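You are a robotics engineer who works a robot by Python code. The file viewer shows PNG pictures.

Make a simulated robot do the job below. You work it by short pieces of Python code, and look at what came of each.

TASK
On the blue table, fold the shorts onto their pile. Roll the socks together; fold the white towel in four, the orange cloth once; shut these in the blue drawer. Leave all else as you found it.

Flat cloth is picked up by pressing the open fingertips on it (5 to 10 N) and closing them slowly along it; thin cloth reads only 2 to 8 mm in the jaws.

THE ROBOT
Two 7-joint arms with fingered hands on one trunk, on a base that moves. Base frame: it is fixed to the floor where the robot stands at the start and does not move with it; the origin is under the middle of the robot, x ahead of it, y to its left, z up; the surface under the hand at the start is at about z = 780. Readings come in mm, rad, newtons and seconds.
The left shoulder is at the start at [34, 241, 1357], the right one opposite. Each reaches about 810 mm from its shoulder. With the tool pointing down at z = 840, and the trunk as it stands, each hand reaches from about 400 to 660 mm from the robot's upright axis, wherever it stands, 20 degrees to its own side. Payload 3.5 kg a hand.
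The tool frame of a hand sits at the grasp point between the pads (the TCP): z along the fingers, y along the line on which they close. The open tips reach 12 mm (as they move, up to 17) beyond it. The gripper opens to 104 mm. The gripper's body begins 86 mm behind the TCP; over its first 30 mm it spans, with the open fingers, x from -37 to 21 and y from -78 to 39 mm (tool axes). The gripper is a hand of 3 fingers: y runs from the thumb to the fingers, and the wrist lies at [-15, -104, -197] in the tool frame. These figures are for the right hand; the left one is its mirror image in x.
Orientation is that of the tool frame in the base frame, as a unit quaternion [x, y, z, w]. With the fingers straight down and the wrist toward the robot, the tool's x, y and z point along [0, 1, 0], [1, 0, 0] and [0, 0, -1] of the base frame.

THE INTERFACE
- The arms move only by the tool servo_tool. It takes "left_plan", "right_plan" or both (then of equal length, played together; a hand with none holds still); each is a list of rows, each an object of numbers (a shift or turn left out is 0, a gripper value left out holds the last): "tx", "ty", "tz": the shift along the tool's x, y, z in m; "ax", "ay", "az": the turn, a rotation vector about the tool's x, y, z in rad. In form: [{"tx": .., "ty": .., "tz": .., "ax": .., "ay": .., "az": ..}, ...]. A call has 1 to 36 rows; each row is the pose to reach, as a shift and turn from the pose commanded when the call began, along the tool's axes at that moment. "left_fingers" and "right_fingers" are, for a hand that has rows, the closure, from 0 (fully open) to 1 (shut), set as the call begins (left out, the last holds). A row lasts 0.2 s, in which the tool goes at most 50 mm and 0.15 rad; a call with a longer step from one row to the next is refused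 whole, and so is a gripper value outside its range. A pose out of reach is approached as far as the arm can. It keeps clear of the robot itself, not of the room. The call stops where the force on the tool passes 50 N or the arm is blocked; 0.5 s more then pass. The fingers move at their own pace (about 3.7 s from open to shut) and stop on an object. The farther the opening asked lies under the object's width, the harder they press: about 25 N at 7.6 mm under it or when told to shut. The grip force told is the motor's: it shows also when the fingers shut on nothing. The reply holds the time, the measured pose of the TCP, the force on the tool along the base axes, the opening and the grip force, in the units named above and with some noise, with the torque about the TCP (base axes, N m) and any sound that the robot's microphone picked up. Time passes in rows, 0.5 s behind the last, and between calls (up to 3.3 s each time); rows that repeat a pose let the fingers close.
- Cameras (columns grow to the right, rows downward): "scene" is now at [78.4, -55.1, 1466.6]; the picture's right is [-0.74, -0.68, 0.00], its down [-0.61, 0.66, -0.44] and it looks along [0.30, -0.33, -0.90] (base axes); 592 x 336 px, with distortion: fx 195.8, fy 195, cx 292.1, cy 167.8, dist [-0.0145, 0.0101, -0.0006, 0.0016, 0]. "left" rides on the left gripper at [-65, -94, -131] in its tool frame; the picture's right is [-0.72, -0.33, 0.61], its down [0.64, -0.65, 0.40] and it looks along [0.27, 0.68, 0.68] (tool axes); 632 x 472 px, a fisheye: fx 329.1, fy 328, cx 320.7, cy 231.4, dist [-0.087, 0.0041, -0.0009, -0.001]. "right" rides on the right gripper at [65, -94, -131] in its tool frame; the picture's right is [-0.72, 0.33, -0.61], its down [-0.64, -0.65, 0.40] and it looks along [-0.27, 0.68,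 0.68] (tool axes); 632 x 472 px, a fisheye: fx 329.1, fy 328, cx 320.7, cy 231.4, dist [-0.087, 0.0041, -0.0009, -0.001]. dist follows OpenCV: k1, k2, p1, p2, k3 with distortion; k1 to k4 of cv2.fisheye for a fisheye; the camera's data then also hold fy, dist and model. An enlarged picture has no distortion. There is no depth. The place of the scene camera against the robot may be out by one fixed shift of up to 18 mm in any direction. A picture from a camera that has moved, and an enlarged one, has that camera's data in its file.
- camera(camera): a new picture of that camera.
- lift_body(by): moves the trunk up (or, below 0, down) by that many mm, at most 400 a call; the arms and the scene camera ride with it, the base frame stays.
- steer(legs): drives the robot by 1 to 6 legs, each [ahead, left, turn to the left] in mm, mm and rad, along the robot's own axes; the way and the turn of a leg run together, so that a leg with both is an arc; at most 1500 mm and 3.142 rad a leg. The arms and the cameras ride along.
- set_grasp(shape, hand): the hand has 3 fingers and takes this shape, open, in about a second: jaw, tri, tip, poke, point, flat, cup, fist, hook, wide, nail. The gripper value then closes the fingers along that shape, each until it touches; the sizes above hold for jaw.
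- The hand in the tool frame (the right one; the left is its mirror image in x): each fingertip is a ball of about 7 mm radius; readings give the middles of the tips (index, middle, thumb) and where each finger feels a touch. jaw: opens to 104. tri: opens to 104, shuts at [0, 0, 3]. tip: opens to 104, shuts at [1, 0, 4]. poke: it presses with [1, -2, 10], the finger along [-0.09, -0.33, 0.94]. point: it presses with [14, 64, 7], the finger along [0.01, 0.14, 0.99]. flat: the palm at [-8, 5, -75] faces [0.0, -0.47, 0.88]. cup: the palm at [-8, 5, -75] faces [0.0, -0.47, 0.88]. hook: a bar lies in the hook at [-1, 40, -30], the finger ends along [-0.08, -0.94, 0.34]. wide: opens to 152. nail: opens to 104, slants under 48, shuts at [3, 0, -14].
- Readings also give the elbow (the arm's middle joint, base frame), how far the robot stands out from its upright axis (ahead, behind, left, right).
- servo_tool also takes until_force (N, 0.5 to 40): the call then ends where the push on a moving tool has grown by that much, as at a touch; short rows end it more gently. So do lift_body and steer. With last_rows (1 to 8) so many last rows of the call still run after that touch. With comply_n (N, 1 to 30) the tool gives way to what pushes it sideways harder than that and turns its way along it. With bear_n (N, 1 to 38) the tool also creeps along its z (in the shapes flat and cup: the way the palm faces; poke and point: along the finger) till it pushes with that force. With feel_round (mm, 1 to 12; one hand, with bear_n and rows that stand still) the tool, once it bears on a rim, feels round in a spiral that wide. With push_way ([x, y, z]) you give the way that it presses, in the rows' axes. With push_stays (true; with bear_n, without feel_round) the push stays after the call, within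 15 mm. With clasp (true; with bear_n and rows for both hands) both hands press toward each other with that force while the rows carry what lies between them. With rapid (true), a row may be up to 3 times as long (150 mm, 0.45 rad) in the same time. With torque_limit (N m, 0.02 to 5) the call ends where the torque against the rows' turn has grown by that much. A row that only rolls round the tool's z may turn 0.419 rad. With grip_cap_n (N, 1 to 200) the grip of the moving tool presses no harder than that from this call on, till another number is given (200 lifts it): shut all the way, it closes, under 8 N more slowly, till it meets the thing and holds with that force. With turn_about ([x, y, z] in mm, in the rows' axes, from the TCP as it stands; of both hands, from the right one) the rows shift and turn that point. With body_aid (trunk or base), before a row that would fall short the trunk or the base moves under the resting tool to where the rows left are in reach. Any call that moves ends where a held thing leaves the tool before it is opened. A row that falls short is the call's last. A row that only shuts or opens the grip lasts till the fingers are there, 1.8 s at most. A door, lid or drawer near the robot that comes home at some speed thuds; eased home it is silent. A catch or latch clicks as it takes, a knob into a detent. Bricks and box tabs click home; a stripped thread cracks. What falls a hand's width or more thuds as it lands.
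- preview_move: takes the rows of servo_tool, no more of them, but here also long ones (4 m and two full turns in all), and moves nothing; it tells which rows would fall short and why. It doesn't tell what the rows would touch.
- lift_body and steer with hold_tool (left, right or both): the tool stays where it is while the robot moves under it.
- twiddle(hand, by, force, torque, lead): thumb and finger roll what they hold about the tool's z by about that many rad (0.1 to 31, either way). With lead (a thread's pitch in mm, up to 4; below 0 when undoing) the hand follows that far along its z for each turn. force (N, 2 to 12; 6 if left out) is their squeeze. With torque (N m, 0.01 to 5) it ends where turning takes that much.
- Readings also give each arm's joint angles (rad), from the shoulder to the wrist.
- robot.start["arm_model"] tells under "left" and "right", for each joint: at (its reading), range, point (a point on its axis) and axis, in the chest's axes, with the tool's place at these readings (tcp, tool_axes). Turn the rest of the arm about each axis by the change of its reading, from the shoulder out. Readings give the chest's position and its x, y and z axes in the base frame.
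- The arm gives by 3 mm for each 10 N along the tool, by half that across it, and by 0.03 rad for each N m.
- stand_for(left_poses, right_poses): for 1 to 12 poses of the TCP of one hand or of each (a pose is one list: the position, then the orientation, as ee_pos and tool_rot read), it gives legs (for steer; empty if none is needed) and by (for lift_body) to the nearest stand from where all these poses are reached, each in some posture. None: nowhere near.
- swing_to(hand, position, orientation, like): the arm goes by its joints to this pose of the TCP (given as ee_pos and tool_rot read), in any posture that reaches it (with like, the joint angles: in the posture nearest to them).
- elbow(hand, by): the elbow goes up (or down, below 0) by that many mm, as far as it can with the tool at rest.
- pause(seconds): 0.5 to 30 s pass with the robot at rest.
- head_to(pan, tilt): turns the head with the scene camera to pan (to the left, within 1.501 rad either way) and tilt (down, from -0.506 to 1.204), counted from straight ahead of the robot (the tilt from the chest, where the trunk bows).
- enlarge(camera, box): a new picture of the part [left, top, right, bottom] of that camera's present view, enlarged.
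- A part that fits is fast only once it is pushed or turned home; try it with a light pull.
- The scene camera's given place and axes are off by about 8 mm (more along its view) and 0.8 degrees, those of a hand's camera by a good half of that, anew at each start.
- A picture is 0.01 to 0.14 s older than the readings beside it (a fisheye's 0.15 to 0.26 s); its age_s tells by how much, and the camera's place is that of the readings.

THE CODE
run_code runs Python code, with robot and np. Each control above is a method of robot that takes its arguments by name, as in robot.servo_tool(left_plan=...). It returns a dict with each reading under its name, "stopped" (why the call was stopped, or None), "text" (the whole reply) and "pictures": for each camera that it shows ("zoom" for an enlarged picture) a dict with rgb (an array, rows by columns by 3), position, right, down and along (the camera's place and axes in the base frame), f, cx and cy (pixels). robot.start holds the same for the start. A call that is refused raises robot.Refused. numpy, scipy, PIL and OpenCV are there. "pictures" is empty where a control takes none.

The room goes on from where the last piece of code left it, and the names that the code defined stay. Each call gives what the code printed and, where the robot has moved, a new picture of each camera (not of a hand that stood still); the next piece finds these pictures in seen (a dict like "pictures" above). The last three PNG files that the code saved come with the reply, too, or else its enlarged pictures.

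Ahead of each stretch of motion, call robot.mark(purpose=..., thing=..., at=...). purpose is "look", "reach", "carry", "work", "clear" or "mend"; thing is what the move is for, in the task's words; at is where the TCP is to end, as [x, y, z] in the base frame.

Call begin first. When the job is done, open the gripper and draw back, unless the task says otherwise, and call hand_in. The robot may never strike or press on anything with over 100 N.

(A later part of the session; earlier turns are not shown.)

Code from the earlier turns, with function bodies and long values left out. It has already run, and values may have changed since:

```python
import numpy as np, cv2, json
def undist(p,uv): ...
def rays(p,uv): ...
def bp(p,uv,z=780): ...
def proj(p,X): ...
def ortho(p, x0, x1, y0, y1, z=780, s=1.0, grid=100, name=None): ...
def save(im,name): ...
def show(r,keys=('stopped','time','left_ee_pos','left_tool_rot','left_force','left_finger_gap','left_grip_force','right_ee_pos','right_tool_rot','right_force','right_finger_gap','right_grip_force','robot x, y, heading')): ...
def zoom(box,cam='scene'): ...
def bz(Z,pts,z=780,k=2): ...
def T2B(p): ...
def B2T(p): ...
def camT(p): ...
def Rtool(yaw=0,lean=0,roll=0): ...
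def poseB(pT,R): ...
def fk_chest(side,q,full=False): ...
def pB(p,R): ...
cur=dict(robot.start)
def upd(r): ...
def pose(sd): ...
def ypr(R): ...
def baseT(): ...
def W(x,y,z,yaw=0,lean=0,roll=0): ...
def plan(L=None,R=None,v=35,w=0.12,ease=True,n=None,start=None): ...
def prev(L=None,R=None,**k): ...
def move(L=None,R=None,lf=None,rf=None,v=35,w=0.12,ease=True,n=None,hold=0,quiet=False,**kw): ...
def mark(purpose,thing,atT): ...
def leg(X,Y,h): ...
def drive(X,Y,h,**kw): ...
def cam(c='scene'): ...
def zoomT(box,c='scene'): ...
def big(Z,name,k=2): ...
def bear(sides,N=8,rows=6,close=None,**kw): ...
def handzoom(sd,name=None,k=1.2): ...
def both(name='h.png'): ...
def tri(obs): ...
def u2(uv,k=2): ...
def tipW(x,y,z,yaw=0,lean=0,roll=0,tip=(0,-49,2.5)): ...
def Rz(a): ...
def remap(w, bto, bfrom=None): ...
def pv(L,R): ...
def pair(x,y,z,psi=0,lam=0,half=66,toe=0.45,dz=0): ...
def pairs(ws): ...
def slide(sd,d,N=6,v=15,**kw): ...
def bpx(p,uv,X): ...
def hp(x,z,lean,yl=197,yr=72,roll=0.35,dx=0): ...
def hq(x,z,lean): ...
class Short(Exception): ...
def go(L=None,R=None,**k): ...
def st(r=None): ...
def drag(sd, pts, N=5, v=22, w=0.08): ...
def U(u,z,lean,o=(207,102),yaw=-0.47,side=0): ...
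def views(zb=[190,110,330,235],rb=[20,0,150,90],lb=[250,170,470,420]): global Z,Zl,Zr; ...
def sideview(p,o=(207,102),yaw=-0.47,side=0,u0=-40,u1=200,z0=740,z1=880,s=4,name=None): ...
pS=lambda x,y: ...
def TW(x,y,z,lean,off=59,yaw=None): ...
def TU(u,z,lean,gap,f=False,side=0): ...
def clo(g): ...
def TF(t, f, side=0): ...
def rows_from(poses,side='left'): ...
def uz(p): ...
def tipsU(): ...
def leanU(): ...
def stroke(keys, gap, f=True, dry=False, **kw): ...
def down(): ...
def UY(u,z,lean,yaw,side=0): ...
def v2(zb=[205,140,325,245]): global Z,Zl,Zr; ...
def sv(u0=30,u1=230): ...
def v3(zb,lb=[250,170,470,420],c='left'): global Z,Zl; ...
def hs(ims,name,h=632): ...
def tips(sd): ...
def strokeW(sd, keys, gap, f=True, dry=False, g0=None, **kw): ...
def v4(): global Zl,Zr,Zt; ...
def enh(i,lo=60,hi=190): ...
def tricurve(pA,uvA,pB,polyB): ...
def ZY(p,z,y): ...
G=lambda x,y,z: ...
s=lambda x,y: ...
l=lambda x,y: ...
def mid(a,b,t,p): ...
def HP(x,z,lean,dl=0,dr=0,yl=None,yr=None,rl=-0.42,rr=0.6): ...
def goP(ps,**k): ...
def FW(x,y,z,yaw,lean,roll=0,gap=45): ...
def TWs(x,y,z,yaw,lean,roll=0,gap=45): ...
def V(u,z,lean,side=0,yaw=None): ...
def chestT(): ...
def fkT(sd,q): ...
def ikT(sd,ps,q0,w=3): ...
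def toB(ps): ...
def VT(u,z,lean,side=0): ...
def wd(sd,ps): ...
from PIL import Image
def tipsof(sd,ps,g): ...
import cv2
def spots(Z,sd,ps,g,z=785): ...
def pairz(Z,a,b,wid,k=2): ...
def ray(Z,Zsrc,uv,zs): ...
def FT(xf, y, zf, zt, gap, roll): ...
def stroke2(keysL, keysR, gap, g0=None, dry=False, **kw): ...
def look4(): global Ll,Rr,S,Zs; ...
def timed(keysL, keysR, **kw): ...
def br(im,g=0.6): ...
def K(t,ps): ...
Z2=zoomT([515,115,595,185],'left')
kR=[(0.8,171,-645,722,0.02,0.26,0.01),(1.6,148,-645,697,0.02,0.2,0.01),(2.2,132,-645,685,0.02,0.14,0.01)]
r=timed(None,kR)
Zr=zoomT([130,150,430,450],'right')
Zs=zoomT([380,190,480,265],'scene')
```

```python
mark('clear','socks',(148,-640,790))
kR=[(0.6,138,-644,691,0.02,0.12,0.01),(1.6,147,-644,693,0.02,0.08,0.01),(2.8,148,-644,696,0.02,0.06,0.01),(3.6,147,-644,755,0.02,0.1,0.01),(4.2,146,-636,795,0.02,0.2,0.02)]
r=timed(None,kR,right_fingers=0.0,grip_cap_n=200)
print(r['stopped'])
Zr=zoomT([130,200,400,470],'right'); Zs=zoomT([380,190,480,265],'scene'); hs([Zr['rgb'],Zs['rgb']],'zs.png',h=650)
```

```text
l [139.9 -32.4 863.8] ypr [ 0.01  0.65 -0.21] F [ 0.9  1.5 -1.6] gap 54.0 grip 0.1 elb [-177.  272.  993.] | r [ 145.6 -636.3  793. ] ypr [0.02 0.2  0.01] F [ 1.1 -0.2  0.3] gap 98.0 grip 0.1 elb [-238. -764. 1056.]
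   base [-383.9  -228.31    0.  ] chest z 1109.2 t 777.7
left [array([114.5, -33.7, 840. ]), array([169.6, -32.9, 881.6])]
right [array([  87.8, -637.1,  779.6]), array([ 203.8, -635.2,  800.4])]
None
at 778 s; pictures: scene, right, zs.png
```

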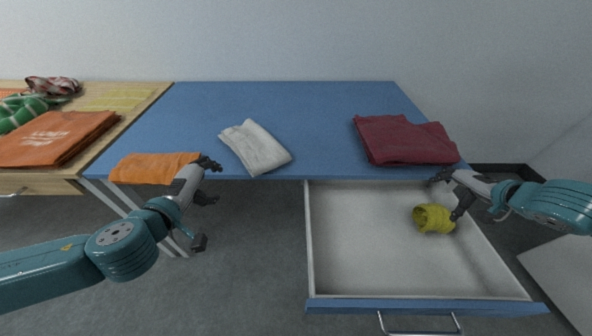

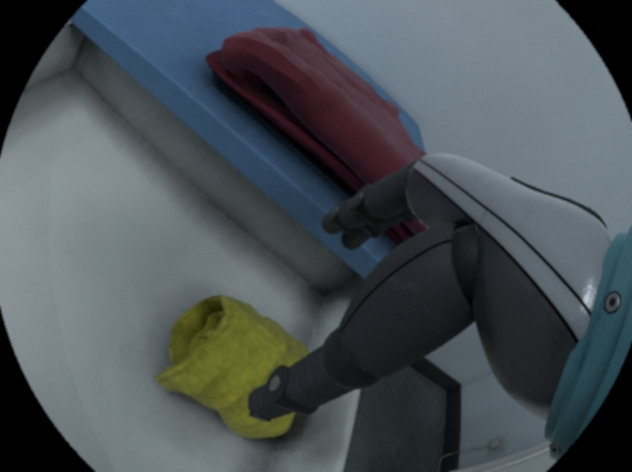

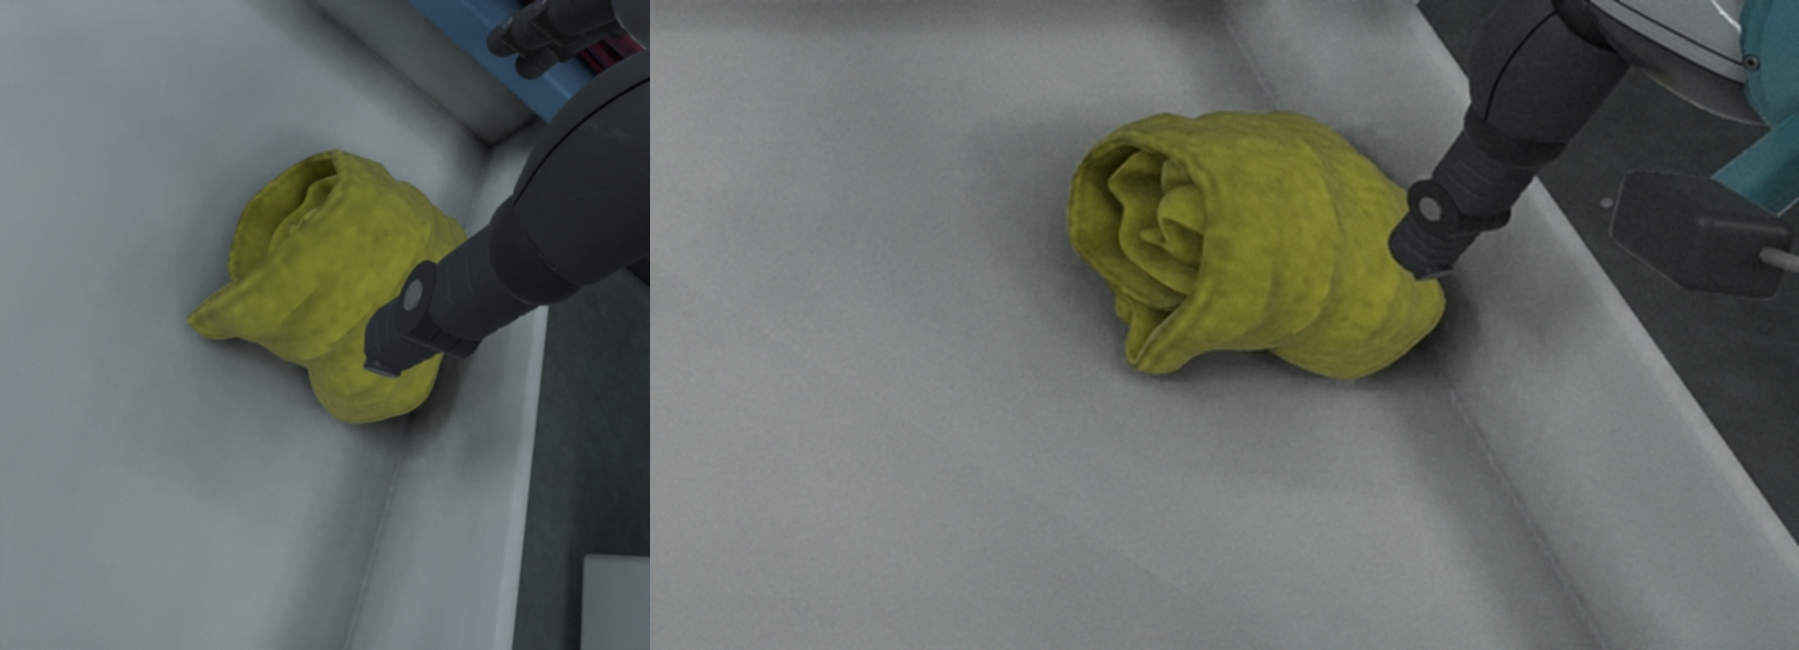

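```python
k=632/650; ks=Zs['rgb'].shape[0]/650
print('roll top-left',tri([(Zr,(338*k,153*k)),(Zs,((1150-650)*ks,122*ks))]),tri([(Zr,(338*k,153*k)),(Zs,((1185-650)*ks,140*ks))]))
print('cuff corner',tri([(Zr,(190*k,320*k)),(Zs,((1135-650)*ks,368*ks))]))
# epipolar check along the scene rays of the roll's left rim
im=np.ascontiguousarray(Zr['rgb']).copy()
for uv,c in (((1100,140),(255,0,0)),((1150,120),(0,255,0)),((1190,150),(0,255,255)),((1212,210),(255,255,255))):
    for z in range(700,770,10):
        P=bp(Zs,((uv[0]-650)*ks,uv[1]*ks),z)[0]-np.array([5,-3,0]); q=np.array(proj(Zr,P)).ravel()
        cv2.circle(im,(int(q[0]),int(q[1])),2,c,-1); cv2.putText(im,str(z),(int(q[0])+3,int(q[1])),0,0.3,c,1)
Image.fromarray(im).resize((1264,1264),Image.LANCZOS).crop((200,100,1100,900)).save('zs.png')
Rr=cam('right'); S=cam('scene')
print('back-right floor corner',bp(Rr,(324,292),672),'back-left',bp(Rr,(76,69),672))
```

```text
roll top-left (array([ 144.9, -604.3,  753.6]), [6.4, 6.4]) (array([ 129.9, -601. ,  770.1]), [4.0, 4.0])
cuff corner (array([  88.6, -601. ,  697.9]), [1.9, 1.9])
back-right floor corner [[ 287.48920522 -712.666614    672.        ]] back-left [[ 281.54302468 -277.22431989  672.        ]]
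at 781 s; pictures: zs.png
```

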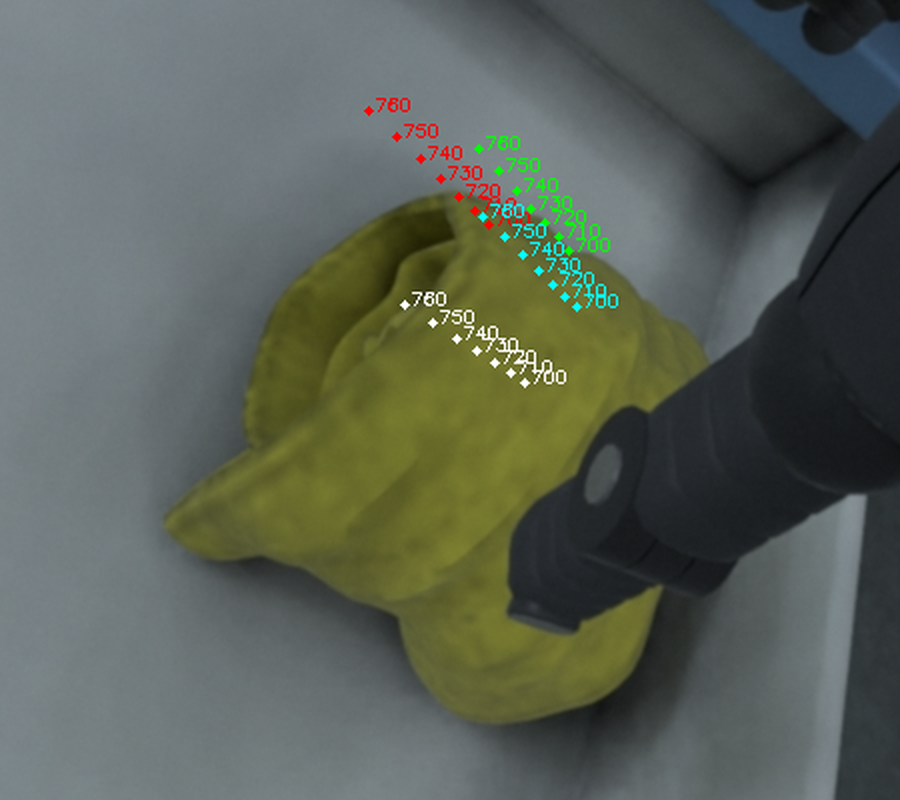

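```python
def bpy(p,uv,Y):
    a=bp(p,uv,700)[0]; b=bp(p,uv,760)[0]; t=(Y-a[1])/(b[1]-a[1]); return (a+t*(b-a)).round()
for uv in ((1072,220),(1100,140),(1150,120),(1190,150),(1212,210),(1200,280),(1135,368),(1110,285)):
    print(uv,bpy(Zs,((uv[0]-650)*ks,uv[1]*ks),-606),bpy(Zs,((uv[0]-650)*ks,uv[1]*ks),-616))
Ll=cam('left'); print(proj(Ll,[140,-610,710]))
Image.fromarray(Ll['rgb']).save('zs.png')
```

```text
(1072, 220) [ 149. -606.  694.] [ 158. -616.  680.]
(1100, 140) [ 162. -606.  729.] [ 170. -616.  715.]
(1150, 120) [ 151. -606.  756.] [ 160. -616.  744.]
(1190, 150) [ 133. -606.  766.] [ 141. -616.  754.]
(1212, 210) [ 114. -606.  762.] [ 121. -616.  749.]
(1200, 280) [ 100. -606.  741.] [ 107. -616.  728.]
(1135, 368) [  94. -606.  690.] [ 101. -616.  676.]
(1110, 285) [ 122. -606.  698.] [ 129. -616.  683.]
[[-10000. -10000.]]
at 783 s; pictures: zs.png
```

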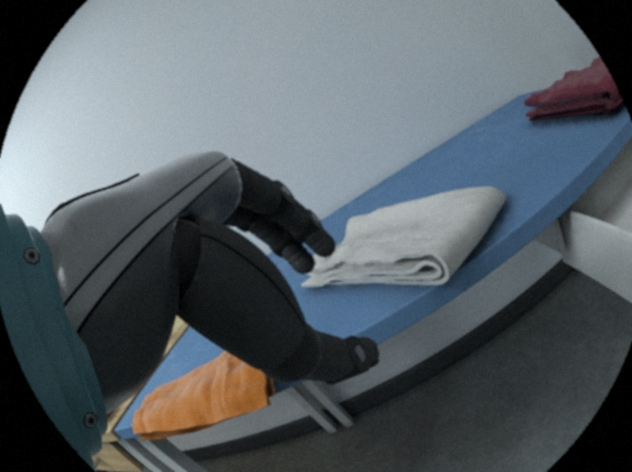

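```python
g=102
mark('work','socks',(82,-634,708))
kR=[K(0.8,FW(140,-633,785,0.02,0.12,0.01,g)),K(1.4,FW(128,-633,750,0.02,0.08,0.0,g)),K(2.4,FW(140,-633,706,0.02,0.05,0.0,g)),K(2.8,FW(141,-633,705,0.02,0.05,0.0,g)),K(3.6,FW(141,-631,765,0.02,0.08,0.0,g)),K(4.4,FW(165,-590,815,0.02,0.25,0.02,g))]
r=timed(None,kR)
Zr=zoomT([150,200,420,470],'right'); Zs=zoomT([380,190,480,265],'scene'); hs([Zr['rgb'],Zs['rgb']],'zs.png',h=650)
```

```text
l [139.8 -32.4 863.9] ypr [ 0.01  0.65 -0.21] F [ 1.6  1.4 -1.5] gap 54.0 grip 0.0 elb [-177.  272.  993.] | r [ 107.5 -591.2  803.6] ypr [0.02 0.25 0.02] F [0.4 0.5 1.3] gap 98.8 grip 0.1 elb [-251. -768. 1074.]
   base [-383.9  -228.31    0.  ] chest z 1109.2 t 788.5
left [array([114.4, -33.8, 840.1]), array([169.5, -32.9, 881.7])]
right [array([  50.6, -592.3,  786.9]), array([ 165.8, -589.7,  814.4])]
at 789 s; pictures: scene, right, zs.png
```

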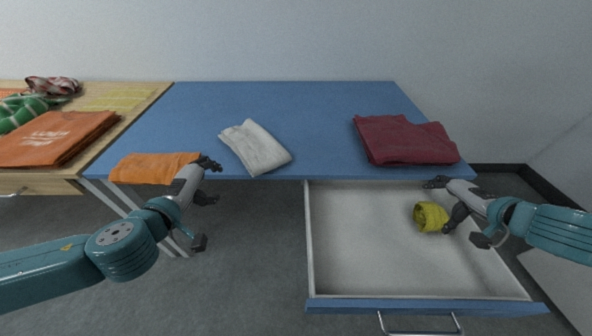

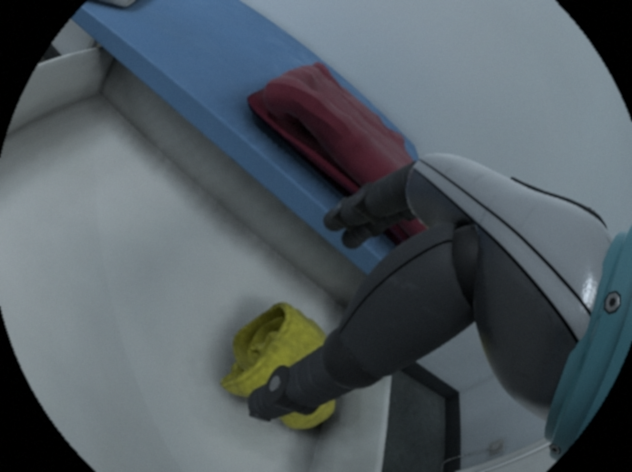

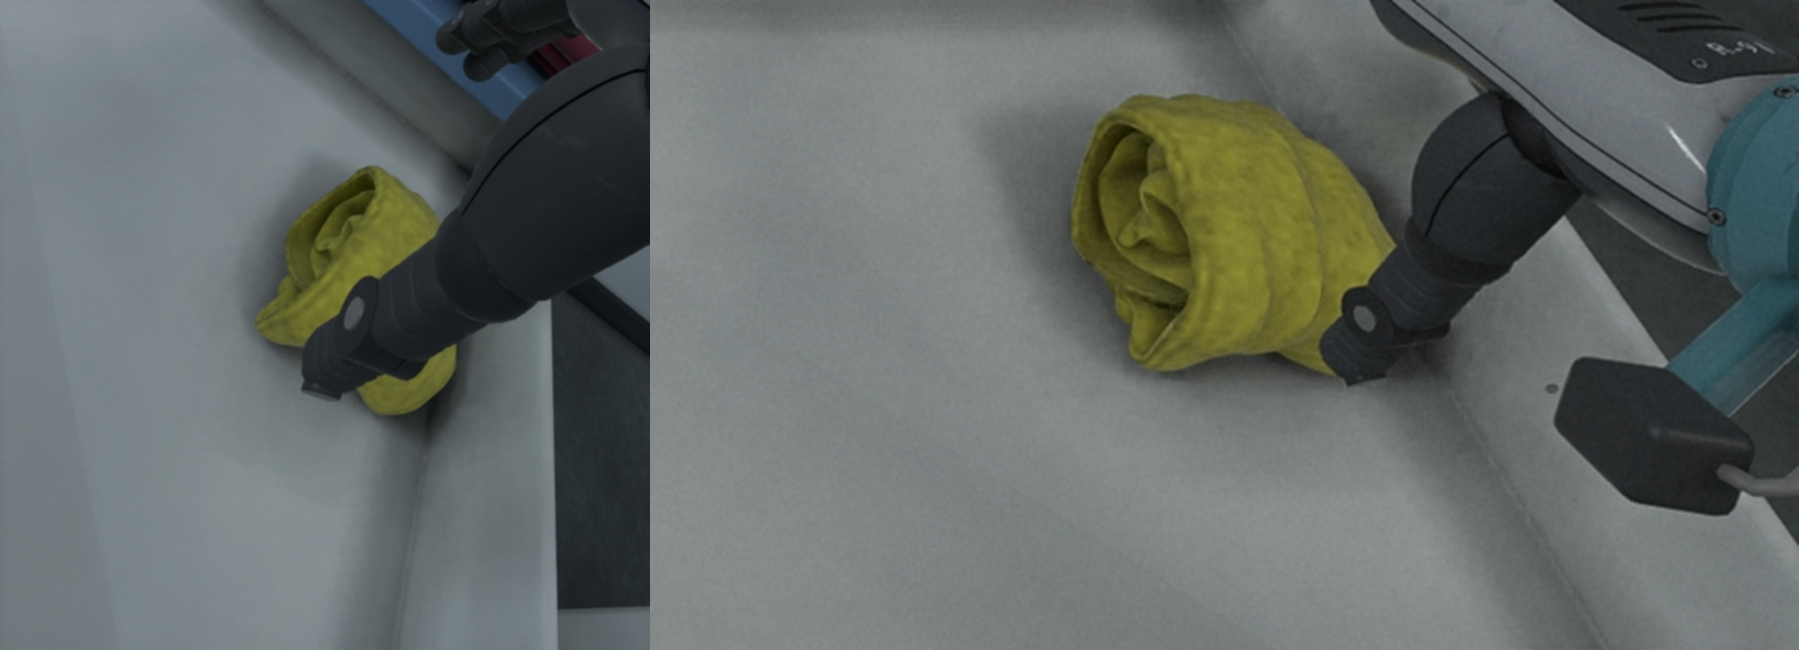

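```python
mark('reach','orange cloth',(160,-332,845))
kR=[(1.0,140,-480,840,0.01,0.55,0.08),(2.2,160,-332,845,0,1.0,0.12)]
kL=[(1.0,148,-70,856,0,0.8,-0.17),(2.2,160,-126,845,0,1.0,-0.12)]
r=timed(kL,kR,right_fingers=clo(56),left_fingers=clo(56))
print(cur['left_joint angles'],cur['right_joint angles'])
Rr=cam('right'); Ll=cam('left'); print(proj(Ll,[140,-610,710]),proj(Rr,[140,-610,710]))
```

```text
l [ 160.5 -125.7  844.8] ypr [ 0.01  1.   -0.12] F [ 1.6  1.7 -2.6] gap 54.7 grip 0.1 elb [-141.  177.  896.] | r [ 161.1 -332.9  845.7] ypr [0.   1.   0.12] F [0.  0.4 2.8] gap 54.7 grip 0.1 elb [-192. -618.  858.]
   base [-383.9  -228.31    0.  ] chest z 1109.4 t 791.8
left [array([ 143.2, -126.1,  812.8]), array([ 183.2, -126.1,  871.7])]
right [array([ 144.3, -332.7,  813.7]), array([ 183.2, -332.4,  873.1])]
[0.805, 0.668, -1.382, 2.068, -0.972, -1.255, 1.709] [0.52, 0.599, -1.047, 2.073, -1.045, -1.028, 1.564]
[[-10000. -10000.]] [[460.3723989  522.33370633]]
at 792 s; pictures: scene, right, left
```

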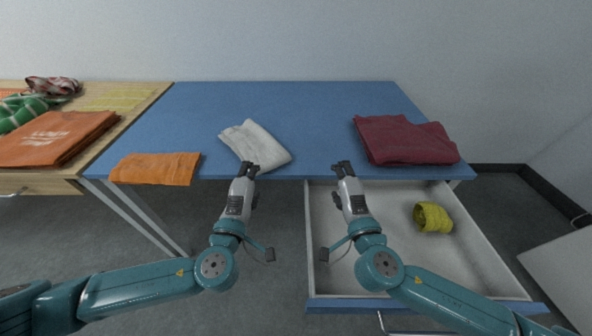

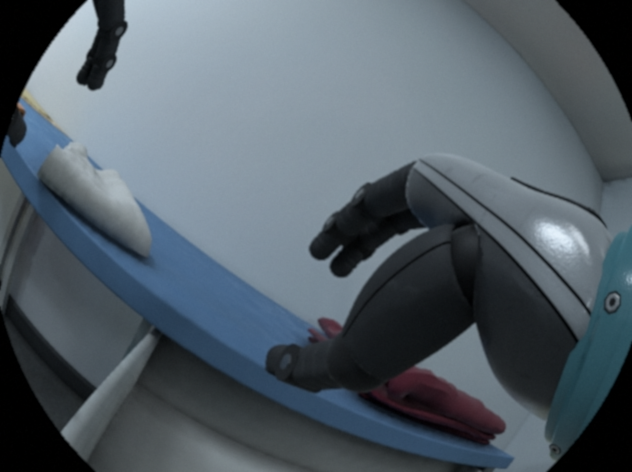

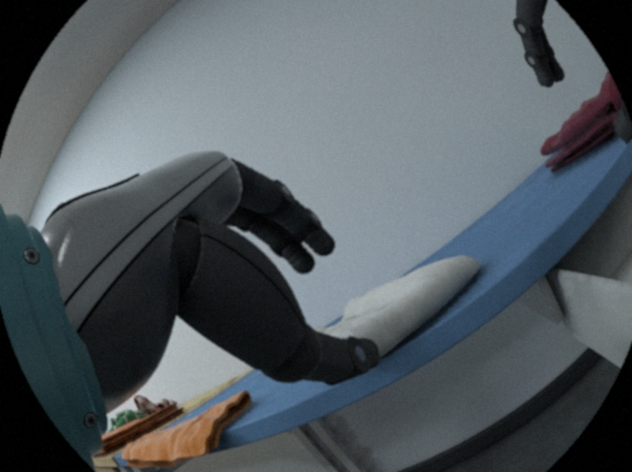

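```python
mark('reach','orange cloth',(160,112,845))
drive(-384,216,0); print(cur['stopped'])
S=cam('scene'); Rr=cam('right'); Ll=cam('left')
Zs=zoomT([235,135,355,215],'scene'); big(Zs,'zs.png',2)
Zq=zoomT([470,190,560,260],'scene'); big(Zq,'zq.png',1)
```

```text
l [159.  315.7 844.9] ypr [ 0.01  1.   -0.12] F [ 1.4  1.6 -2. ] gap 54.7 grip 0.0 elb [-143.  619.  896.] | r [160.1 108.4 845.5] ypr [0.   1.   0.12] F [0.2 0.7 3.4] gap 54.7 grip 0.2 elb [-193. -176.  858.]
   base [-385.43  207.05    0.  ] chest z 1109.4 t 794.6
None
at 795 s; pictures: scene, right, left, zs.png, zq.png
```

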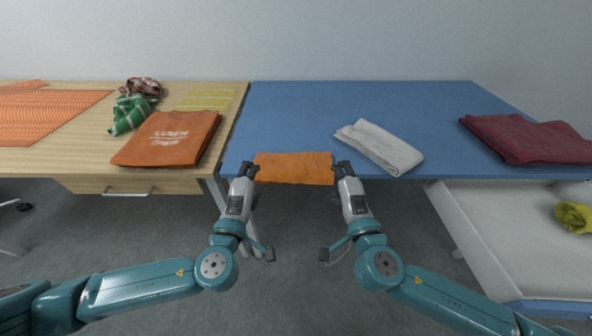

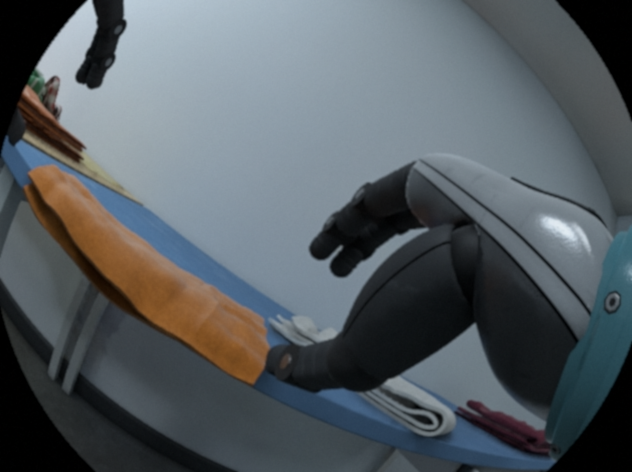

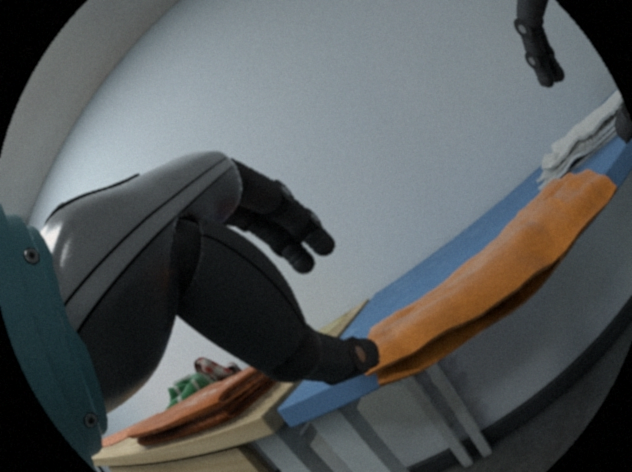

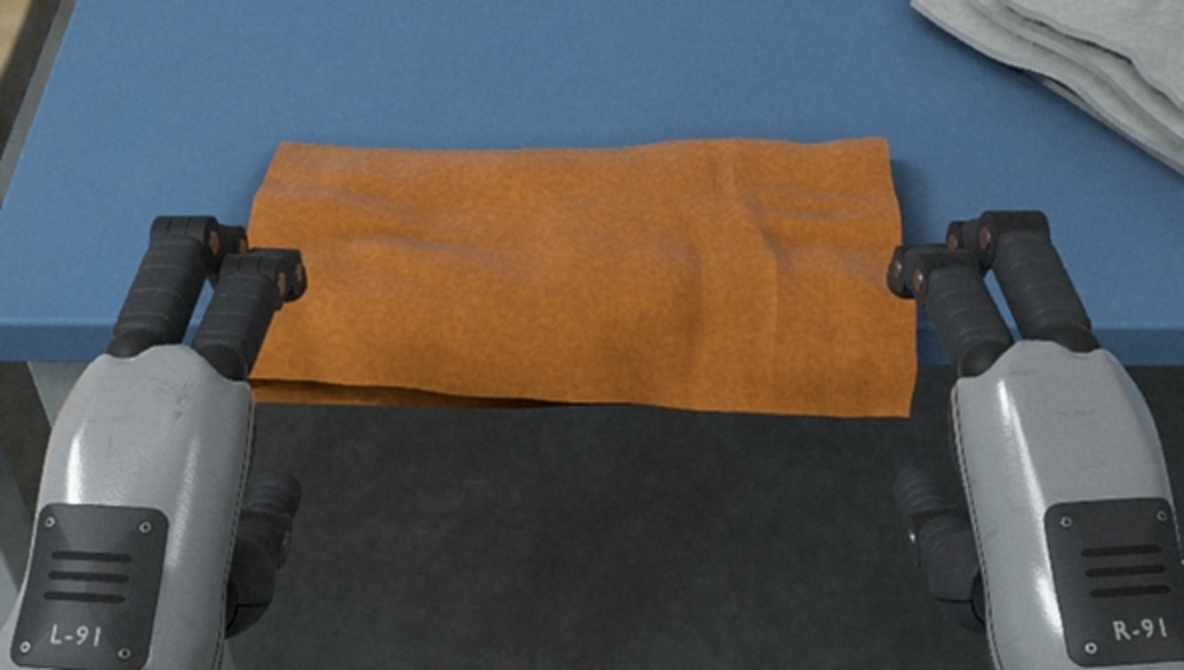

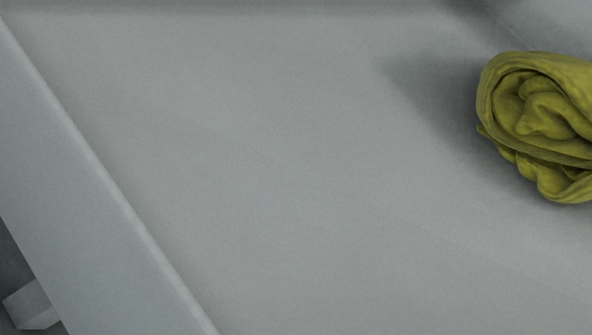

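```python
Zq=zoomT([545,190,592,240],'scene'); big(Zq,'zq.png',2)
g=55
PL=TWs(192,317,741,0,1.15,-0.1,g); PR=TWs(192,111,741,0,1.15,0.1,g)
mark('reach','orange cloth',tuple(PL[0]))
timed([(0.8,178,316,800,0,1.1,-0.11),K(1.6,PL)],[(0.8,178,110,800,0,1.1,0.11),K(1.6,PR)])
Rr=cam('right'); Ll=cam('left')
def front(P,X,name=None):
    ys=np.arange(370,60,-1/3); zs=np.arange(820,720,-1/3)
    Y,Zz=np.meshgrid(ys,zs); Q=np.stack([np.full_like(Y,X),Y,Zz],-1).reshape(-1,3)
    uv=np.array(proj(P,Q)).reshape(Y.shape+(2,)).astype(np.float32)
    im=cv2.remap(br(P['rgb'],0.8),uv[...,0],uv[...,1],cv2.INTER_CUBIC)
    for z in range(720,821,20): cv2.line(im,(0,(820-z)*3),(im.shape[1],(820-z)*3),(255,255,255),1); cv2.putText(im,str(z),(0,(820-z)*3-2),0,0.4,(255,255,255),1)
    for y in range(80,361,40): cv2.putText(im,str(y),((370-y)*3,12),0,0.4,(255,255,0),1)
    return im
im=np.vstack([front(Ll,214),front(Rr,214)]); Image.fromarray(im).resize((im.shape[1]*3//2,im.shape[0]*3//2)).save('front.png')
```

```text
l [203.7 317.5 774.6] ypr [ 0.    1.15 -0.11] F [ 1.5  2.3 -2.3] gap 54.7 grip 0.0 elb [-135.  578.  874.] | r [203.9 111.6 774.1] ypr [-0.    1.15  0.1 ] F [-0.3  1.1  3.4] gap 54.7 grip 0.0 elb [-179. -135.  842.]
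   base [-385.51  207.55    0.  ] chest z 1109.5 t 796.6
left [array([191.4, 317.3, 740.3]), array([222.2, 317.1, 804.6])]
right [array([192. , 111.8, 740. ]), array([221.6, 111.9, 804.5])]
at 797 s; pictures: scene, right, left, zq.png, front.png
```

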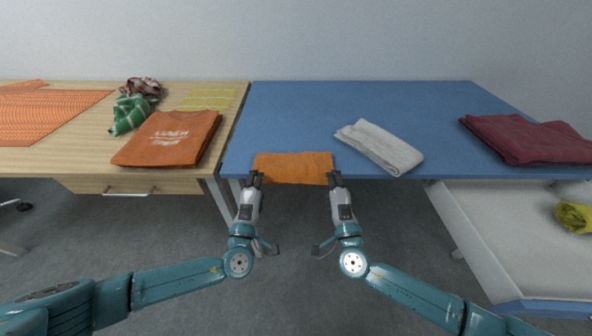

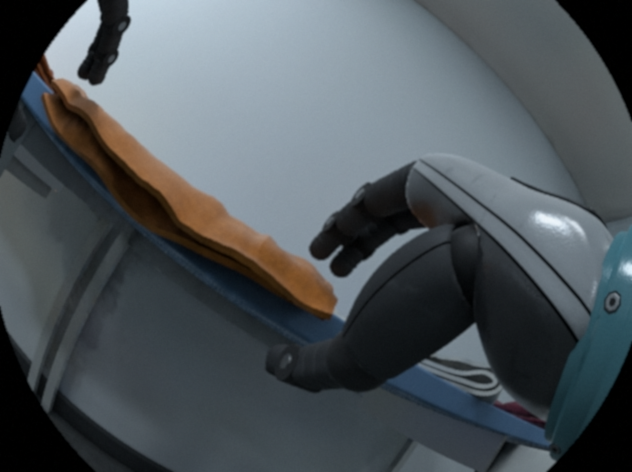

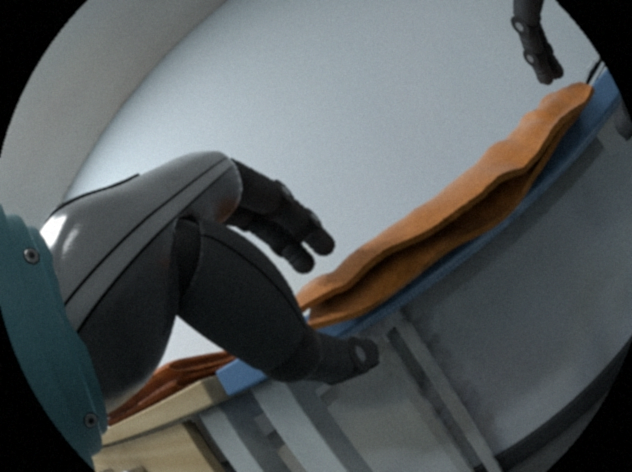

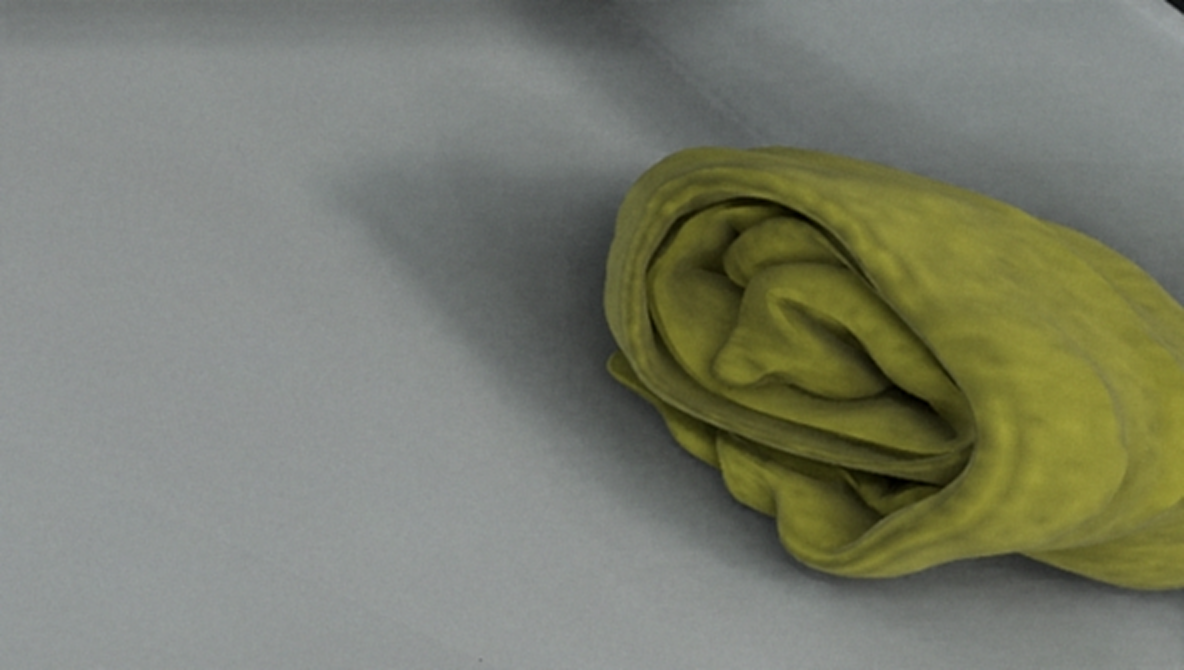

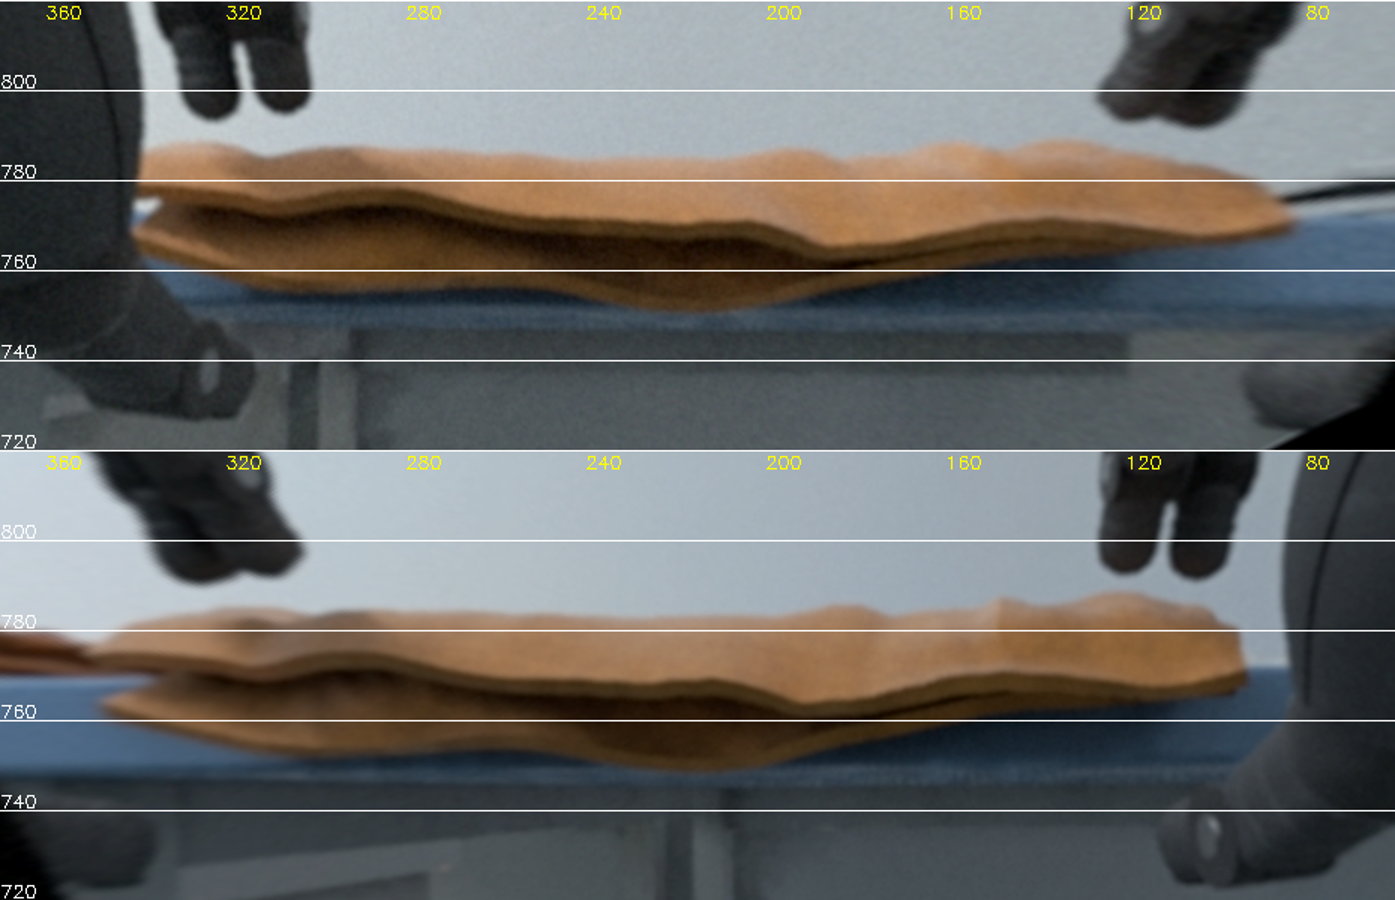

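```python
Za=zoomT([270,265,350,330],'right'); Zb=zoomT([560,70,610,135],'left'); Zc=zoomT([290,275,370,340],'left'); Zd=zoomT([30,65,85,135],'right')
hs([br(Zc['rgb']),br(Zd['rgb']),br(Zb['rgb']),br(Za['rgb'])],'zs.png',h=470)
for uv in ((690,150),(770,160),(860,255),(975,420),(610,365),(830,570)):
    print(uv,bpy(Zq,(uv[0]/2,uv[1]/2),-606),bpy(Zq,(uv[0]/2,uv[1]/2),-616))
```

```text
(690, 150) [ 176. -606.  736.] [ 180. -616.  730.]
(770, 160) [ 167. -606.  746.] [ 171. -616.  740.]
(860, 255) [ 144. -606.  743.] [ 148. -616.  737.]
(975, 420) [ 109. -606.  734.] [ 112. -616.  728.]
(610, 365) [ 148. -606.  689.] [ 152. -616.  683.]
(830, 570) [  96. -606.  691.] [  99. -616.  684.]
at 797 s; pictures: zs.png
```

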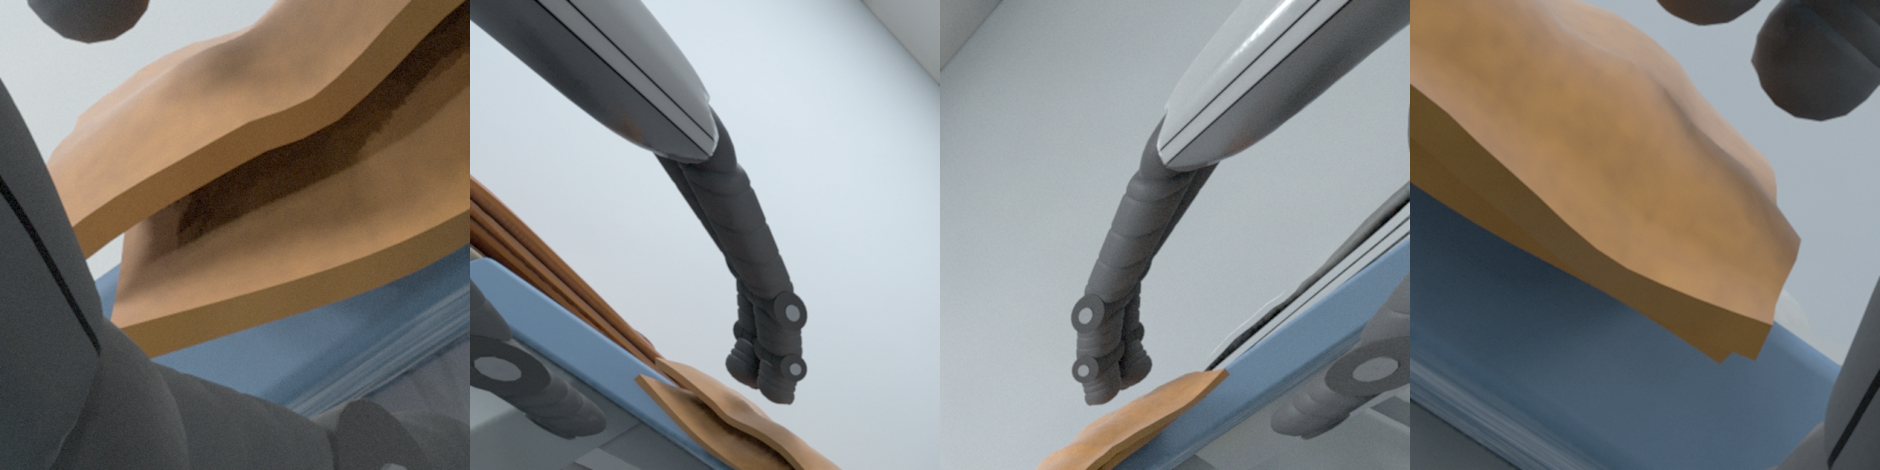

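```python
mark('reach','orange cloth',(229,317,797))
PL=TWs(228,317,744,0,1.15,-0.1,55); PR=TWs(228,111,748,0,1.15,0.1,55)
timed([K(0.8,PL)],[K(0.8,PR)])
def ck(y,ro,z0):
    out=[]
    for t,x,z in ((0.6,227.5,z0+17),(1.2,226,z0*0.15+0.85*782),(2.0,226,789),(2.4,226,789)):
        out.append(K(t,TWs(x,y,z,0,1.15,ro,max(55-28*t,3))))
    return out
print([np.round(k[1:4]) for k in ck(317,-0.1,744)])
r=timed(ck(317,-0.1,744),ck(111,0.1,748),left_fingers=1.0,right_fingers=1.0,grip_cap_n=12)
print(r['stopped'])
Zl=zoomT([260,220,420,380],'left'); Zr=zoomT([210,220,370,380],'right'); Zl2=zoomT([550,60,632,180],'left'); Zr2=zoomT([0,60,82,180],'right')
hs([Zl['rgb'],Zr2['rgb'],Zl2['rgb'],Zr['rgb']],'hands.png',h=470)
```

```text
l [240.8 317.9 776.8] ypr [ 0.    1.15 -0.1 ] F [ 1.2  2.  -2.7] gap 54.7 grip 0.0 elb [-119.  565.  878.] | r [240.1 110.6 781.7] ypr [-0.    1.15  0.1 ] F [-0.8  1.1  3. ] gap 54.7 grip 0.0 elb [-159. -124.  848.]
   base [-385.51  207.55    0.  ] chest z 1109.5 t 798.1
left [array([228.5, 317.6, 742.5]), array([259.3, 317.4, 806.8])]
right [array([228.1, 110.8, 747.6]), array([257.9, 111. , 812.1])]
[array([236., 317., 787.]), array([231., 317., 794.]), array([227., 317., 798.]), array([227., 317., 798.])]
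l [226.9 315.9 798.1] ypr [-0.02  1.16 -0.08] F [ 2.1  1.9 -2.7] gap 0.0 grip 12.0 elb [-125.  577.  881.] | r [227.6 110.9 798.3] ypr [0.01 1.15 0.09] F [0.2 1.5 3.5] gap 0.0 grip 12.5 elb [-164. -135.  849.]
   base [-385.51  207.55    0.  ] chest z 1109.4 t 801.4
left [array([225. , 315.1, 784.5]), array([232.6, 315.4, 799.1])]
right [array([226.5, 110.6, 784.9]), array([233.5, 111.4, 799.4])]
None
at 801 s; pictures: scene, right, left, hands.png
```

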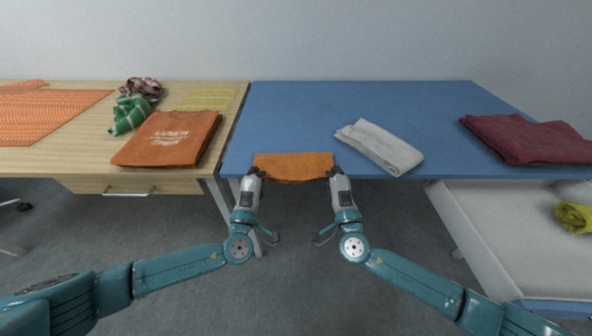

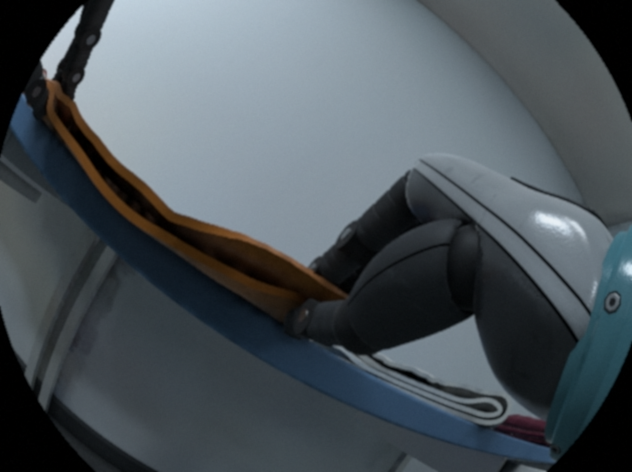

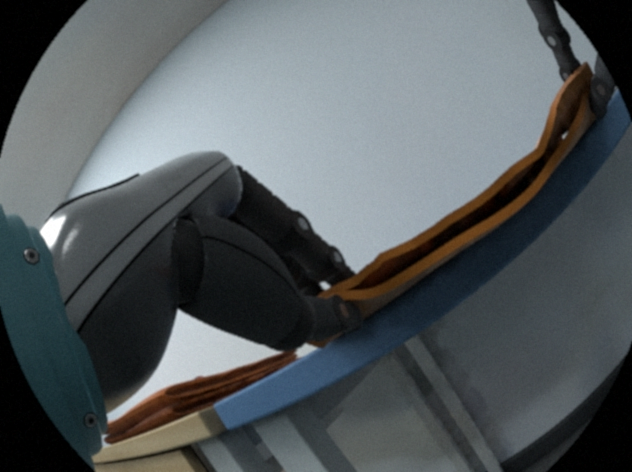

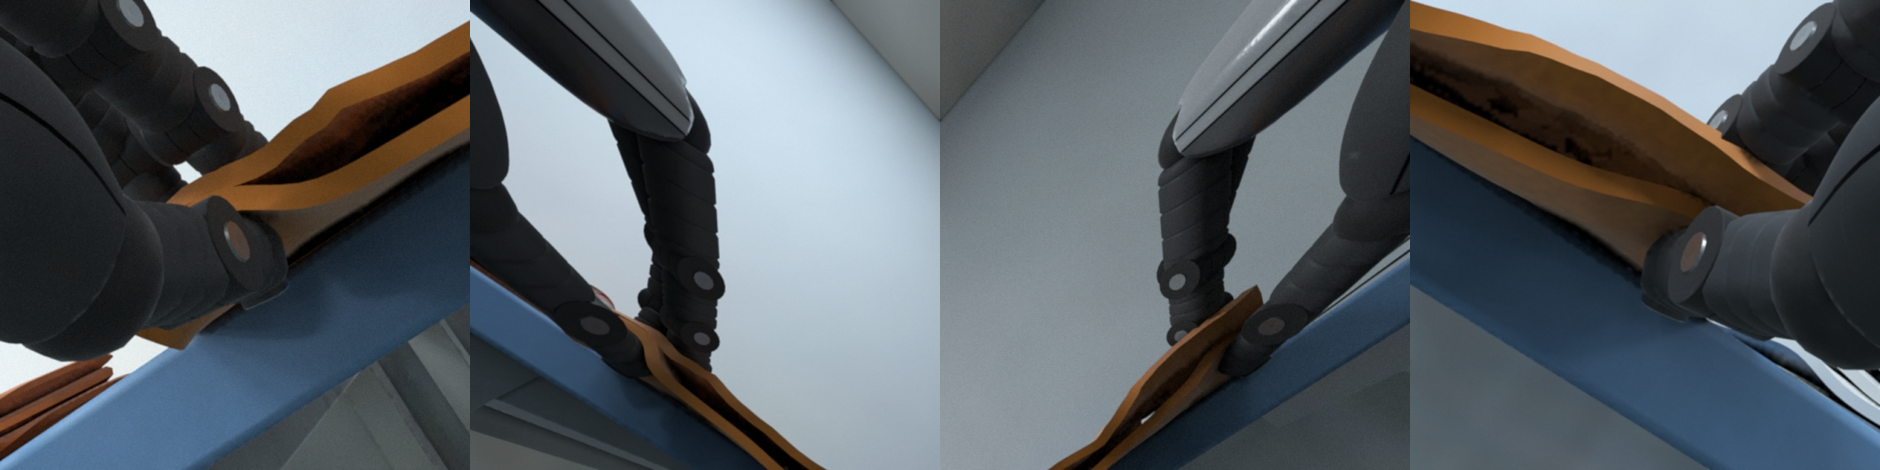

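```python
mark('carry','orange cloth',(155,318,925))
kL=[(0.8,234,317,835,0,0.95,-0.12),(1.6,236,318,895,0,0.65,-0.14),(2.2,210,318,922,0,0.5,-0.15),(3.0,155,318,925,0,0.45,-0.15)]
kR=[(0.8,234,110,835,0,0.95,0.12),(1.6,236,110,895,0,0.65,0.14),(2.2,210,110,922,0,0.5,0.15),(3.0,155,110,925,0,0.45,0.15)]
r=timed(kL,kR); print(r['stopped'])
Zs=zoomT([225,120,365,230],'scene'); big(Zs,'zs.png',2)
```

```text
l [155.8 318.2 924.8] ypr [ 0.01  0.44 -0.15] F [ 1.1  0.3 -1.1] gap 0.0 grip 12.2 elb [-72. 627. 979.] | r [155.5 109.8 924.4] ypr [-0.    0.45  0.15] F [0.8 0.3 1.4] gap 0.0 grip 11.7 elb [ -94. -170.  919.]
   base [-385.51  207.55    0.  ] chest z 1109.1 t 804.9
left [array([145.2, 317.2, 915.1]), array([160. , 317.6, 921.7])]
right [array([145.8, 110.1, 913.6]), array([159.7, 110.4, 921.6])]
None
at 805 s; pictures: scene, right, left, zs.png
```

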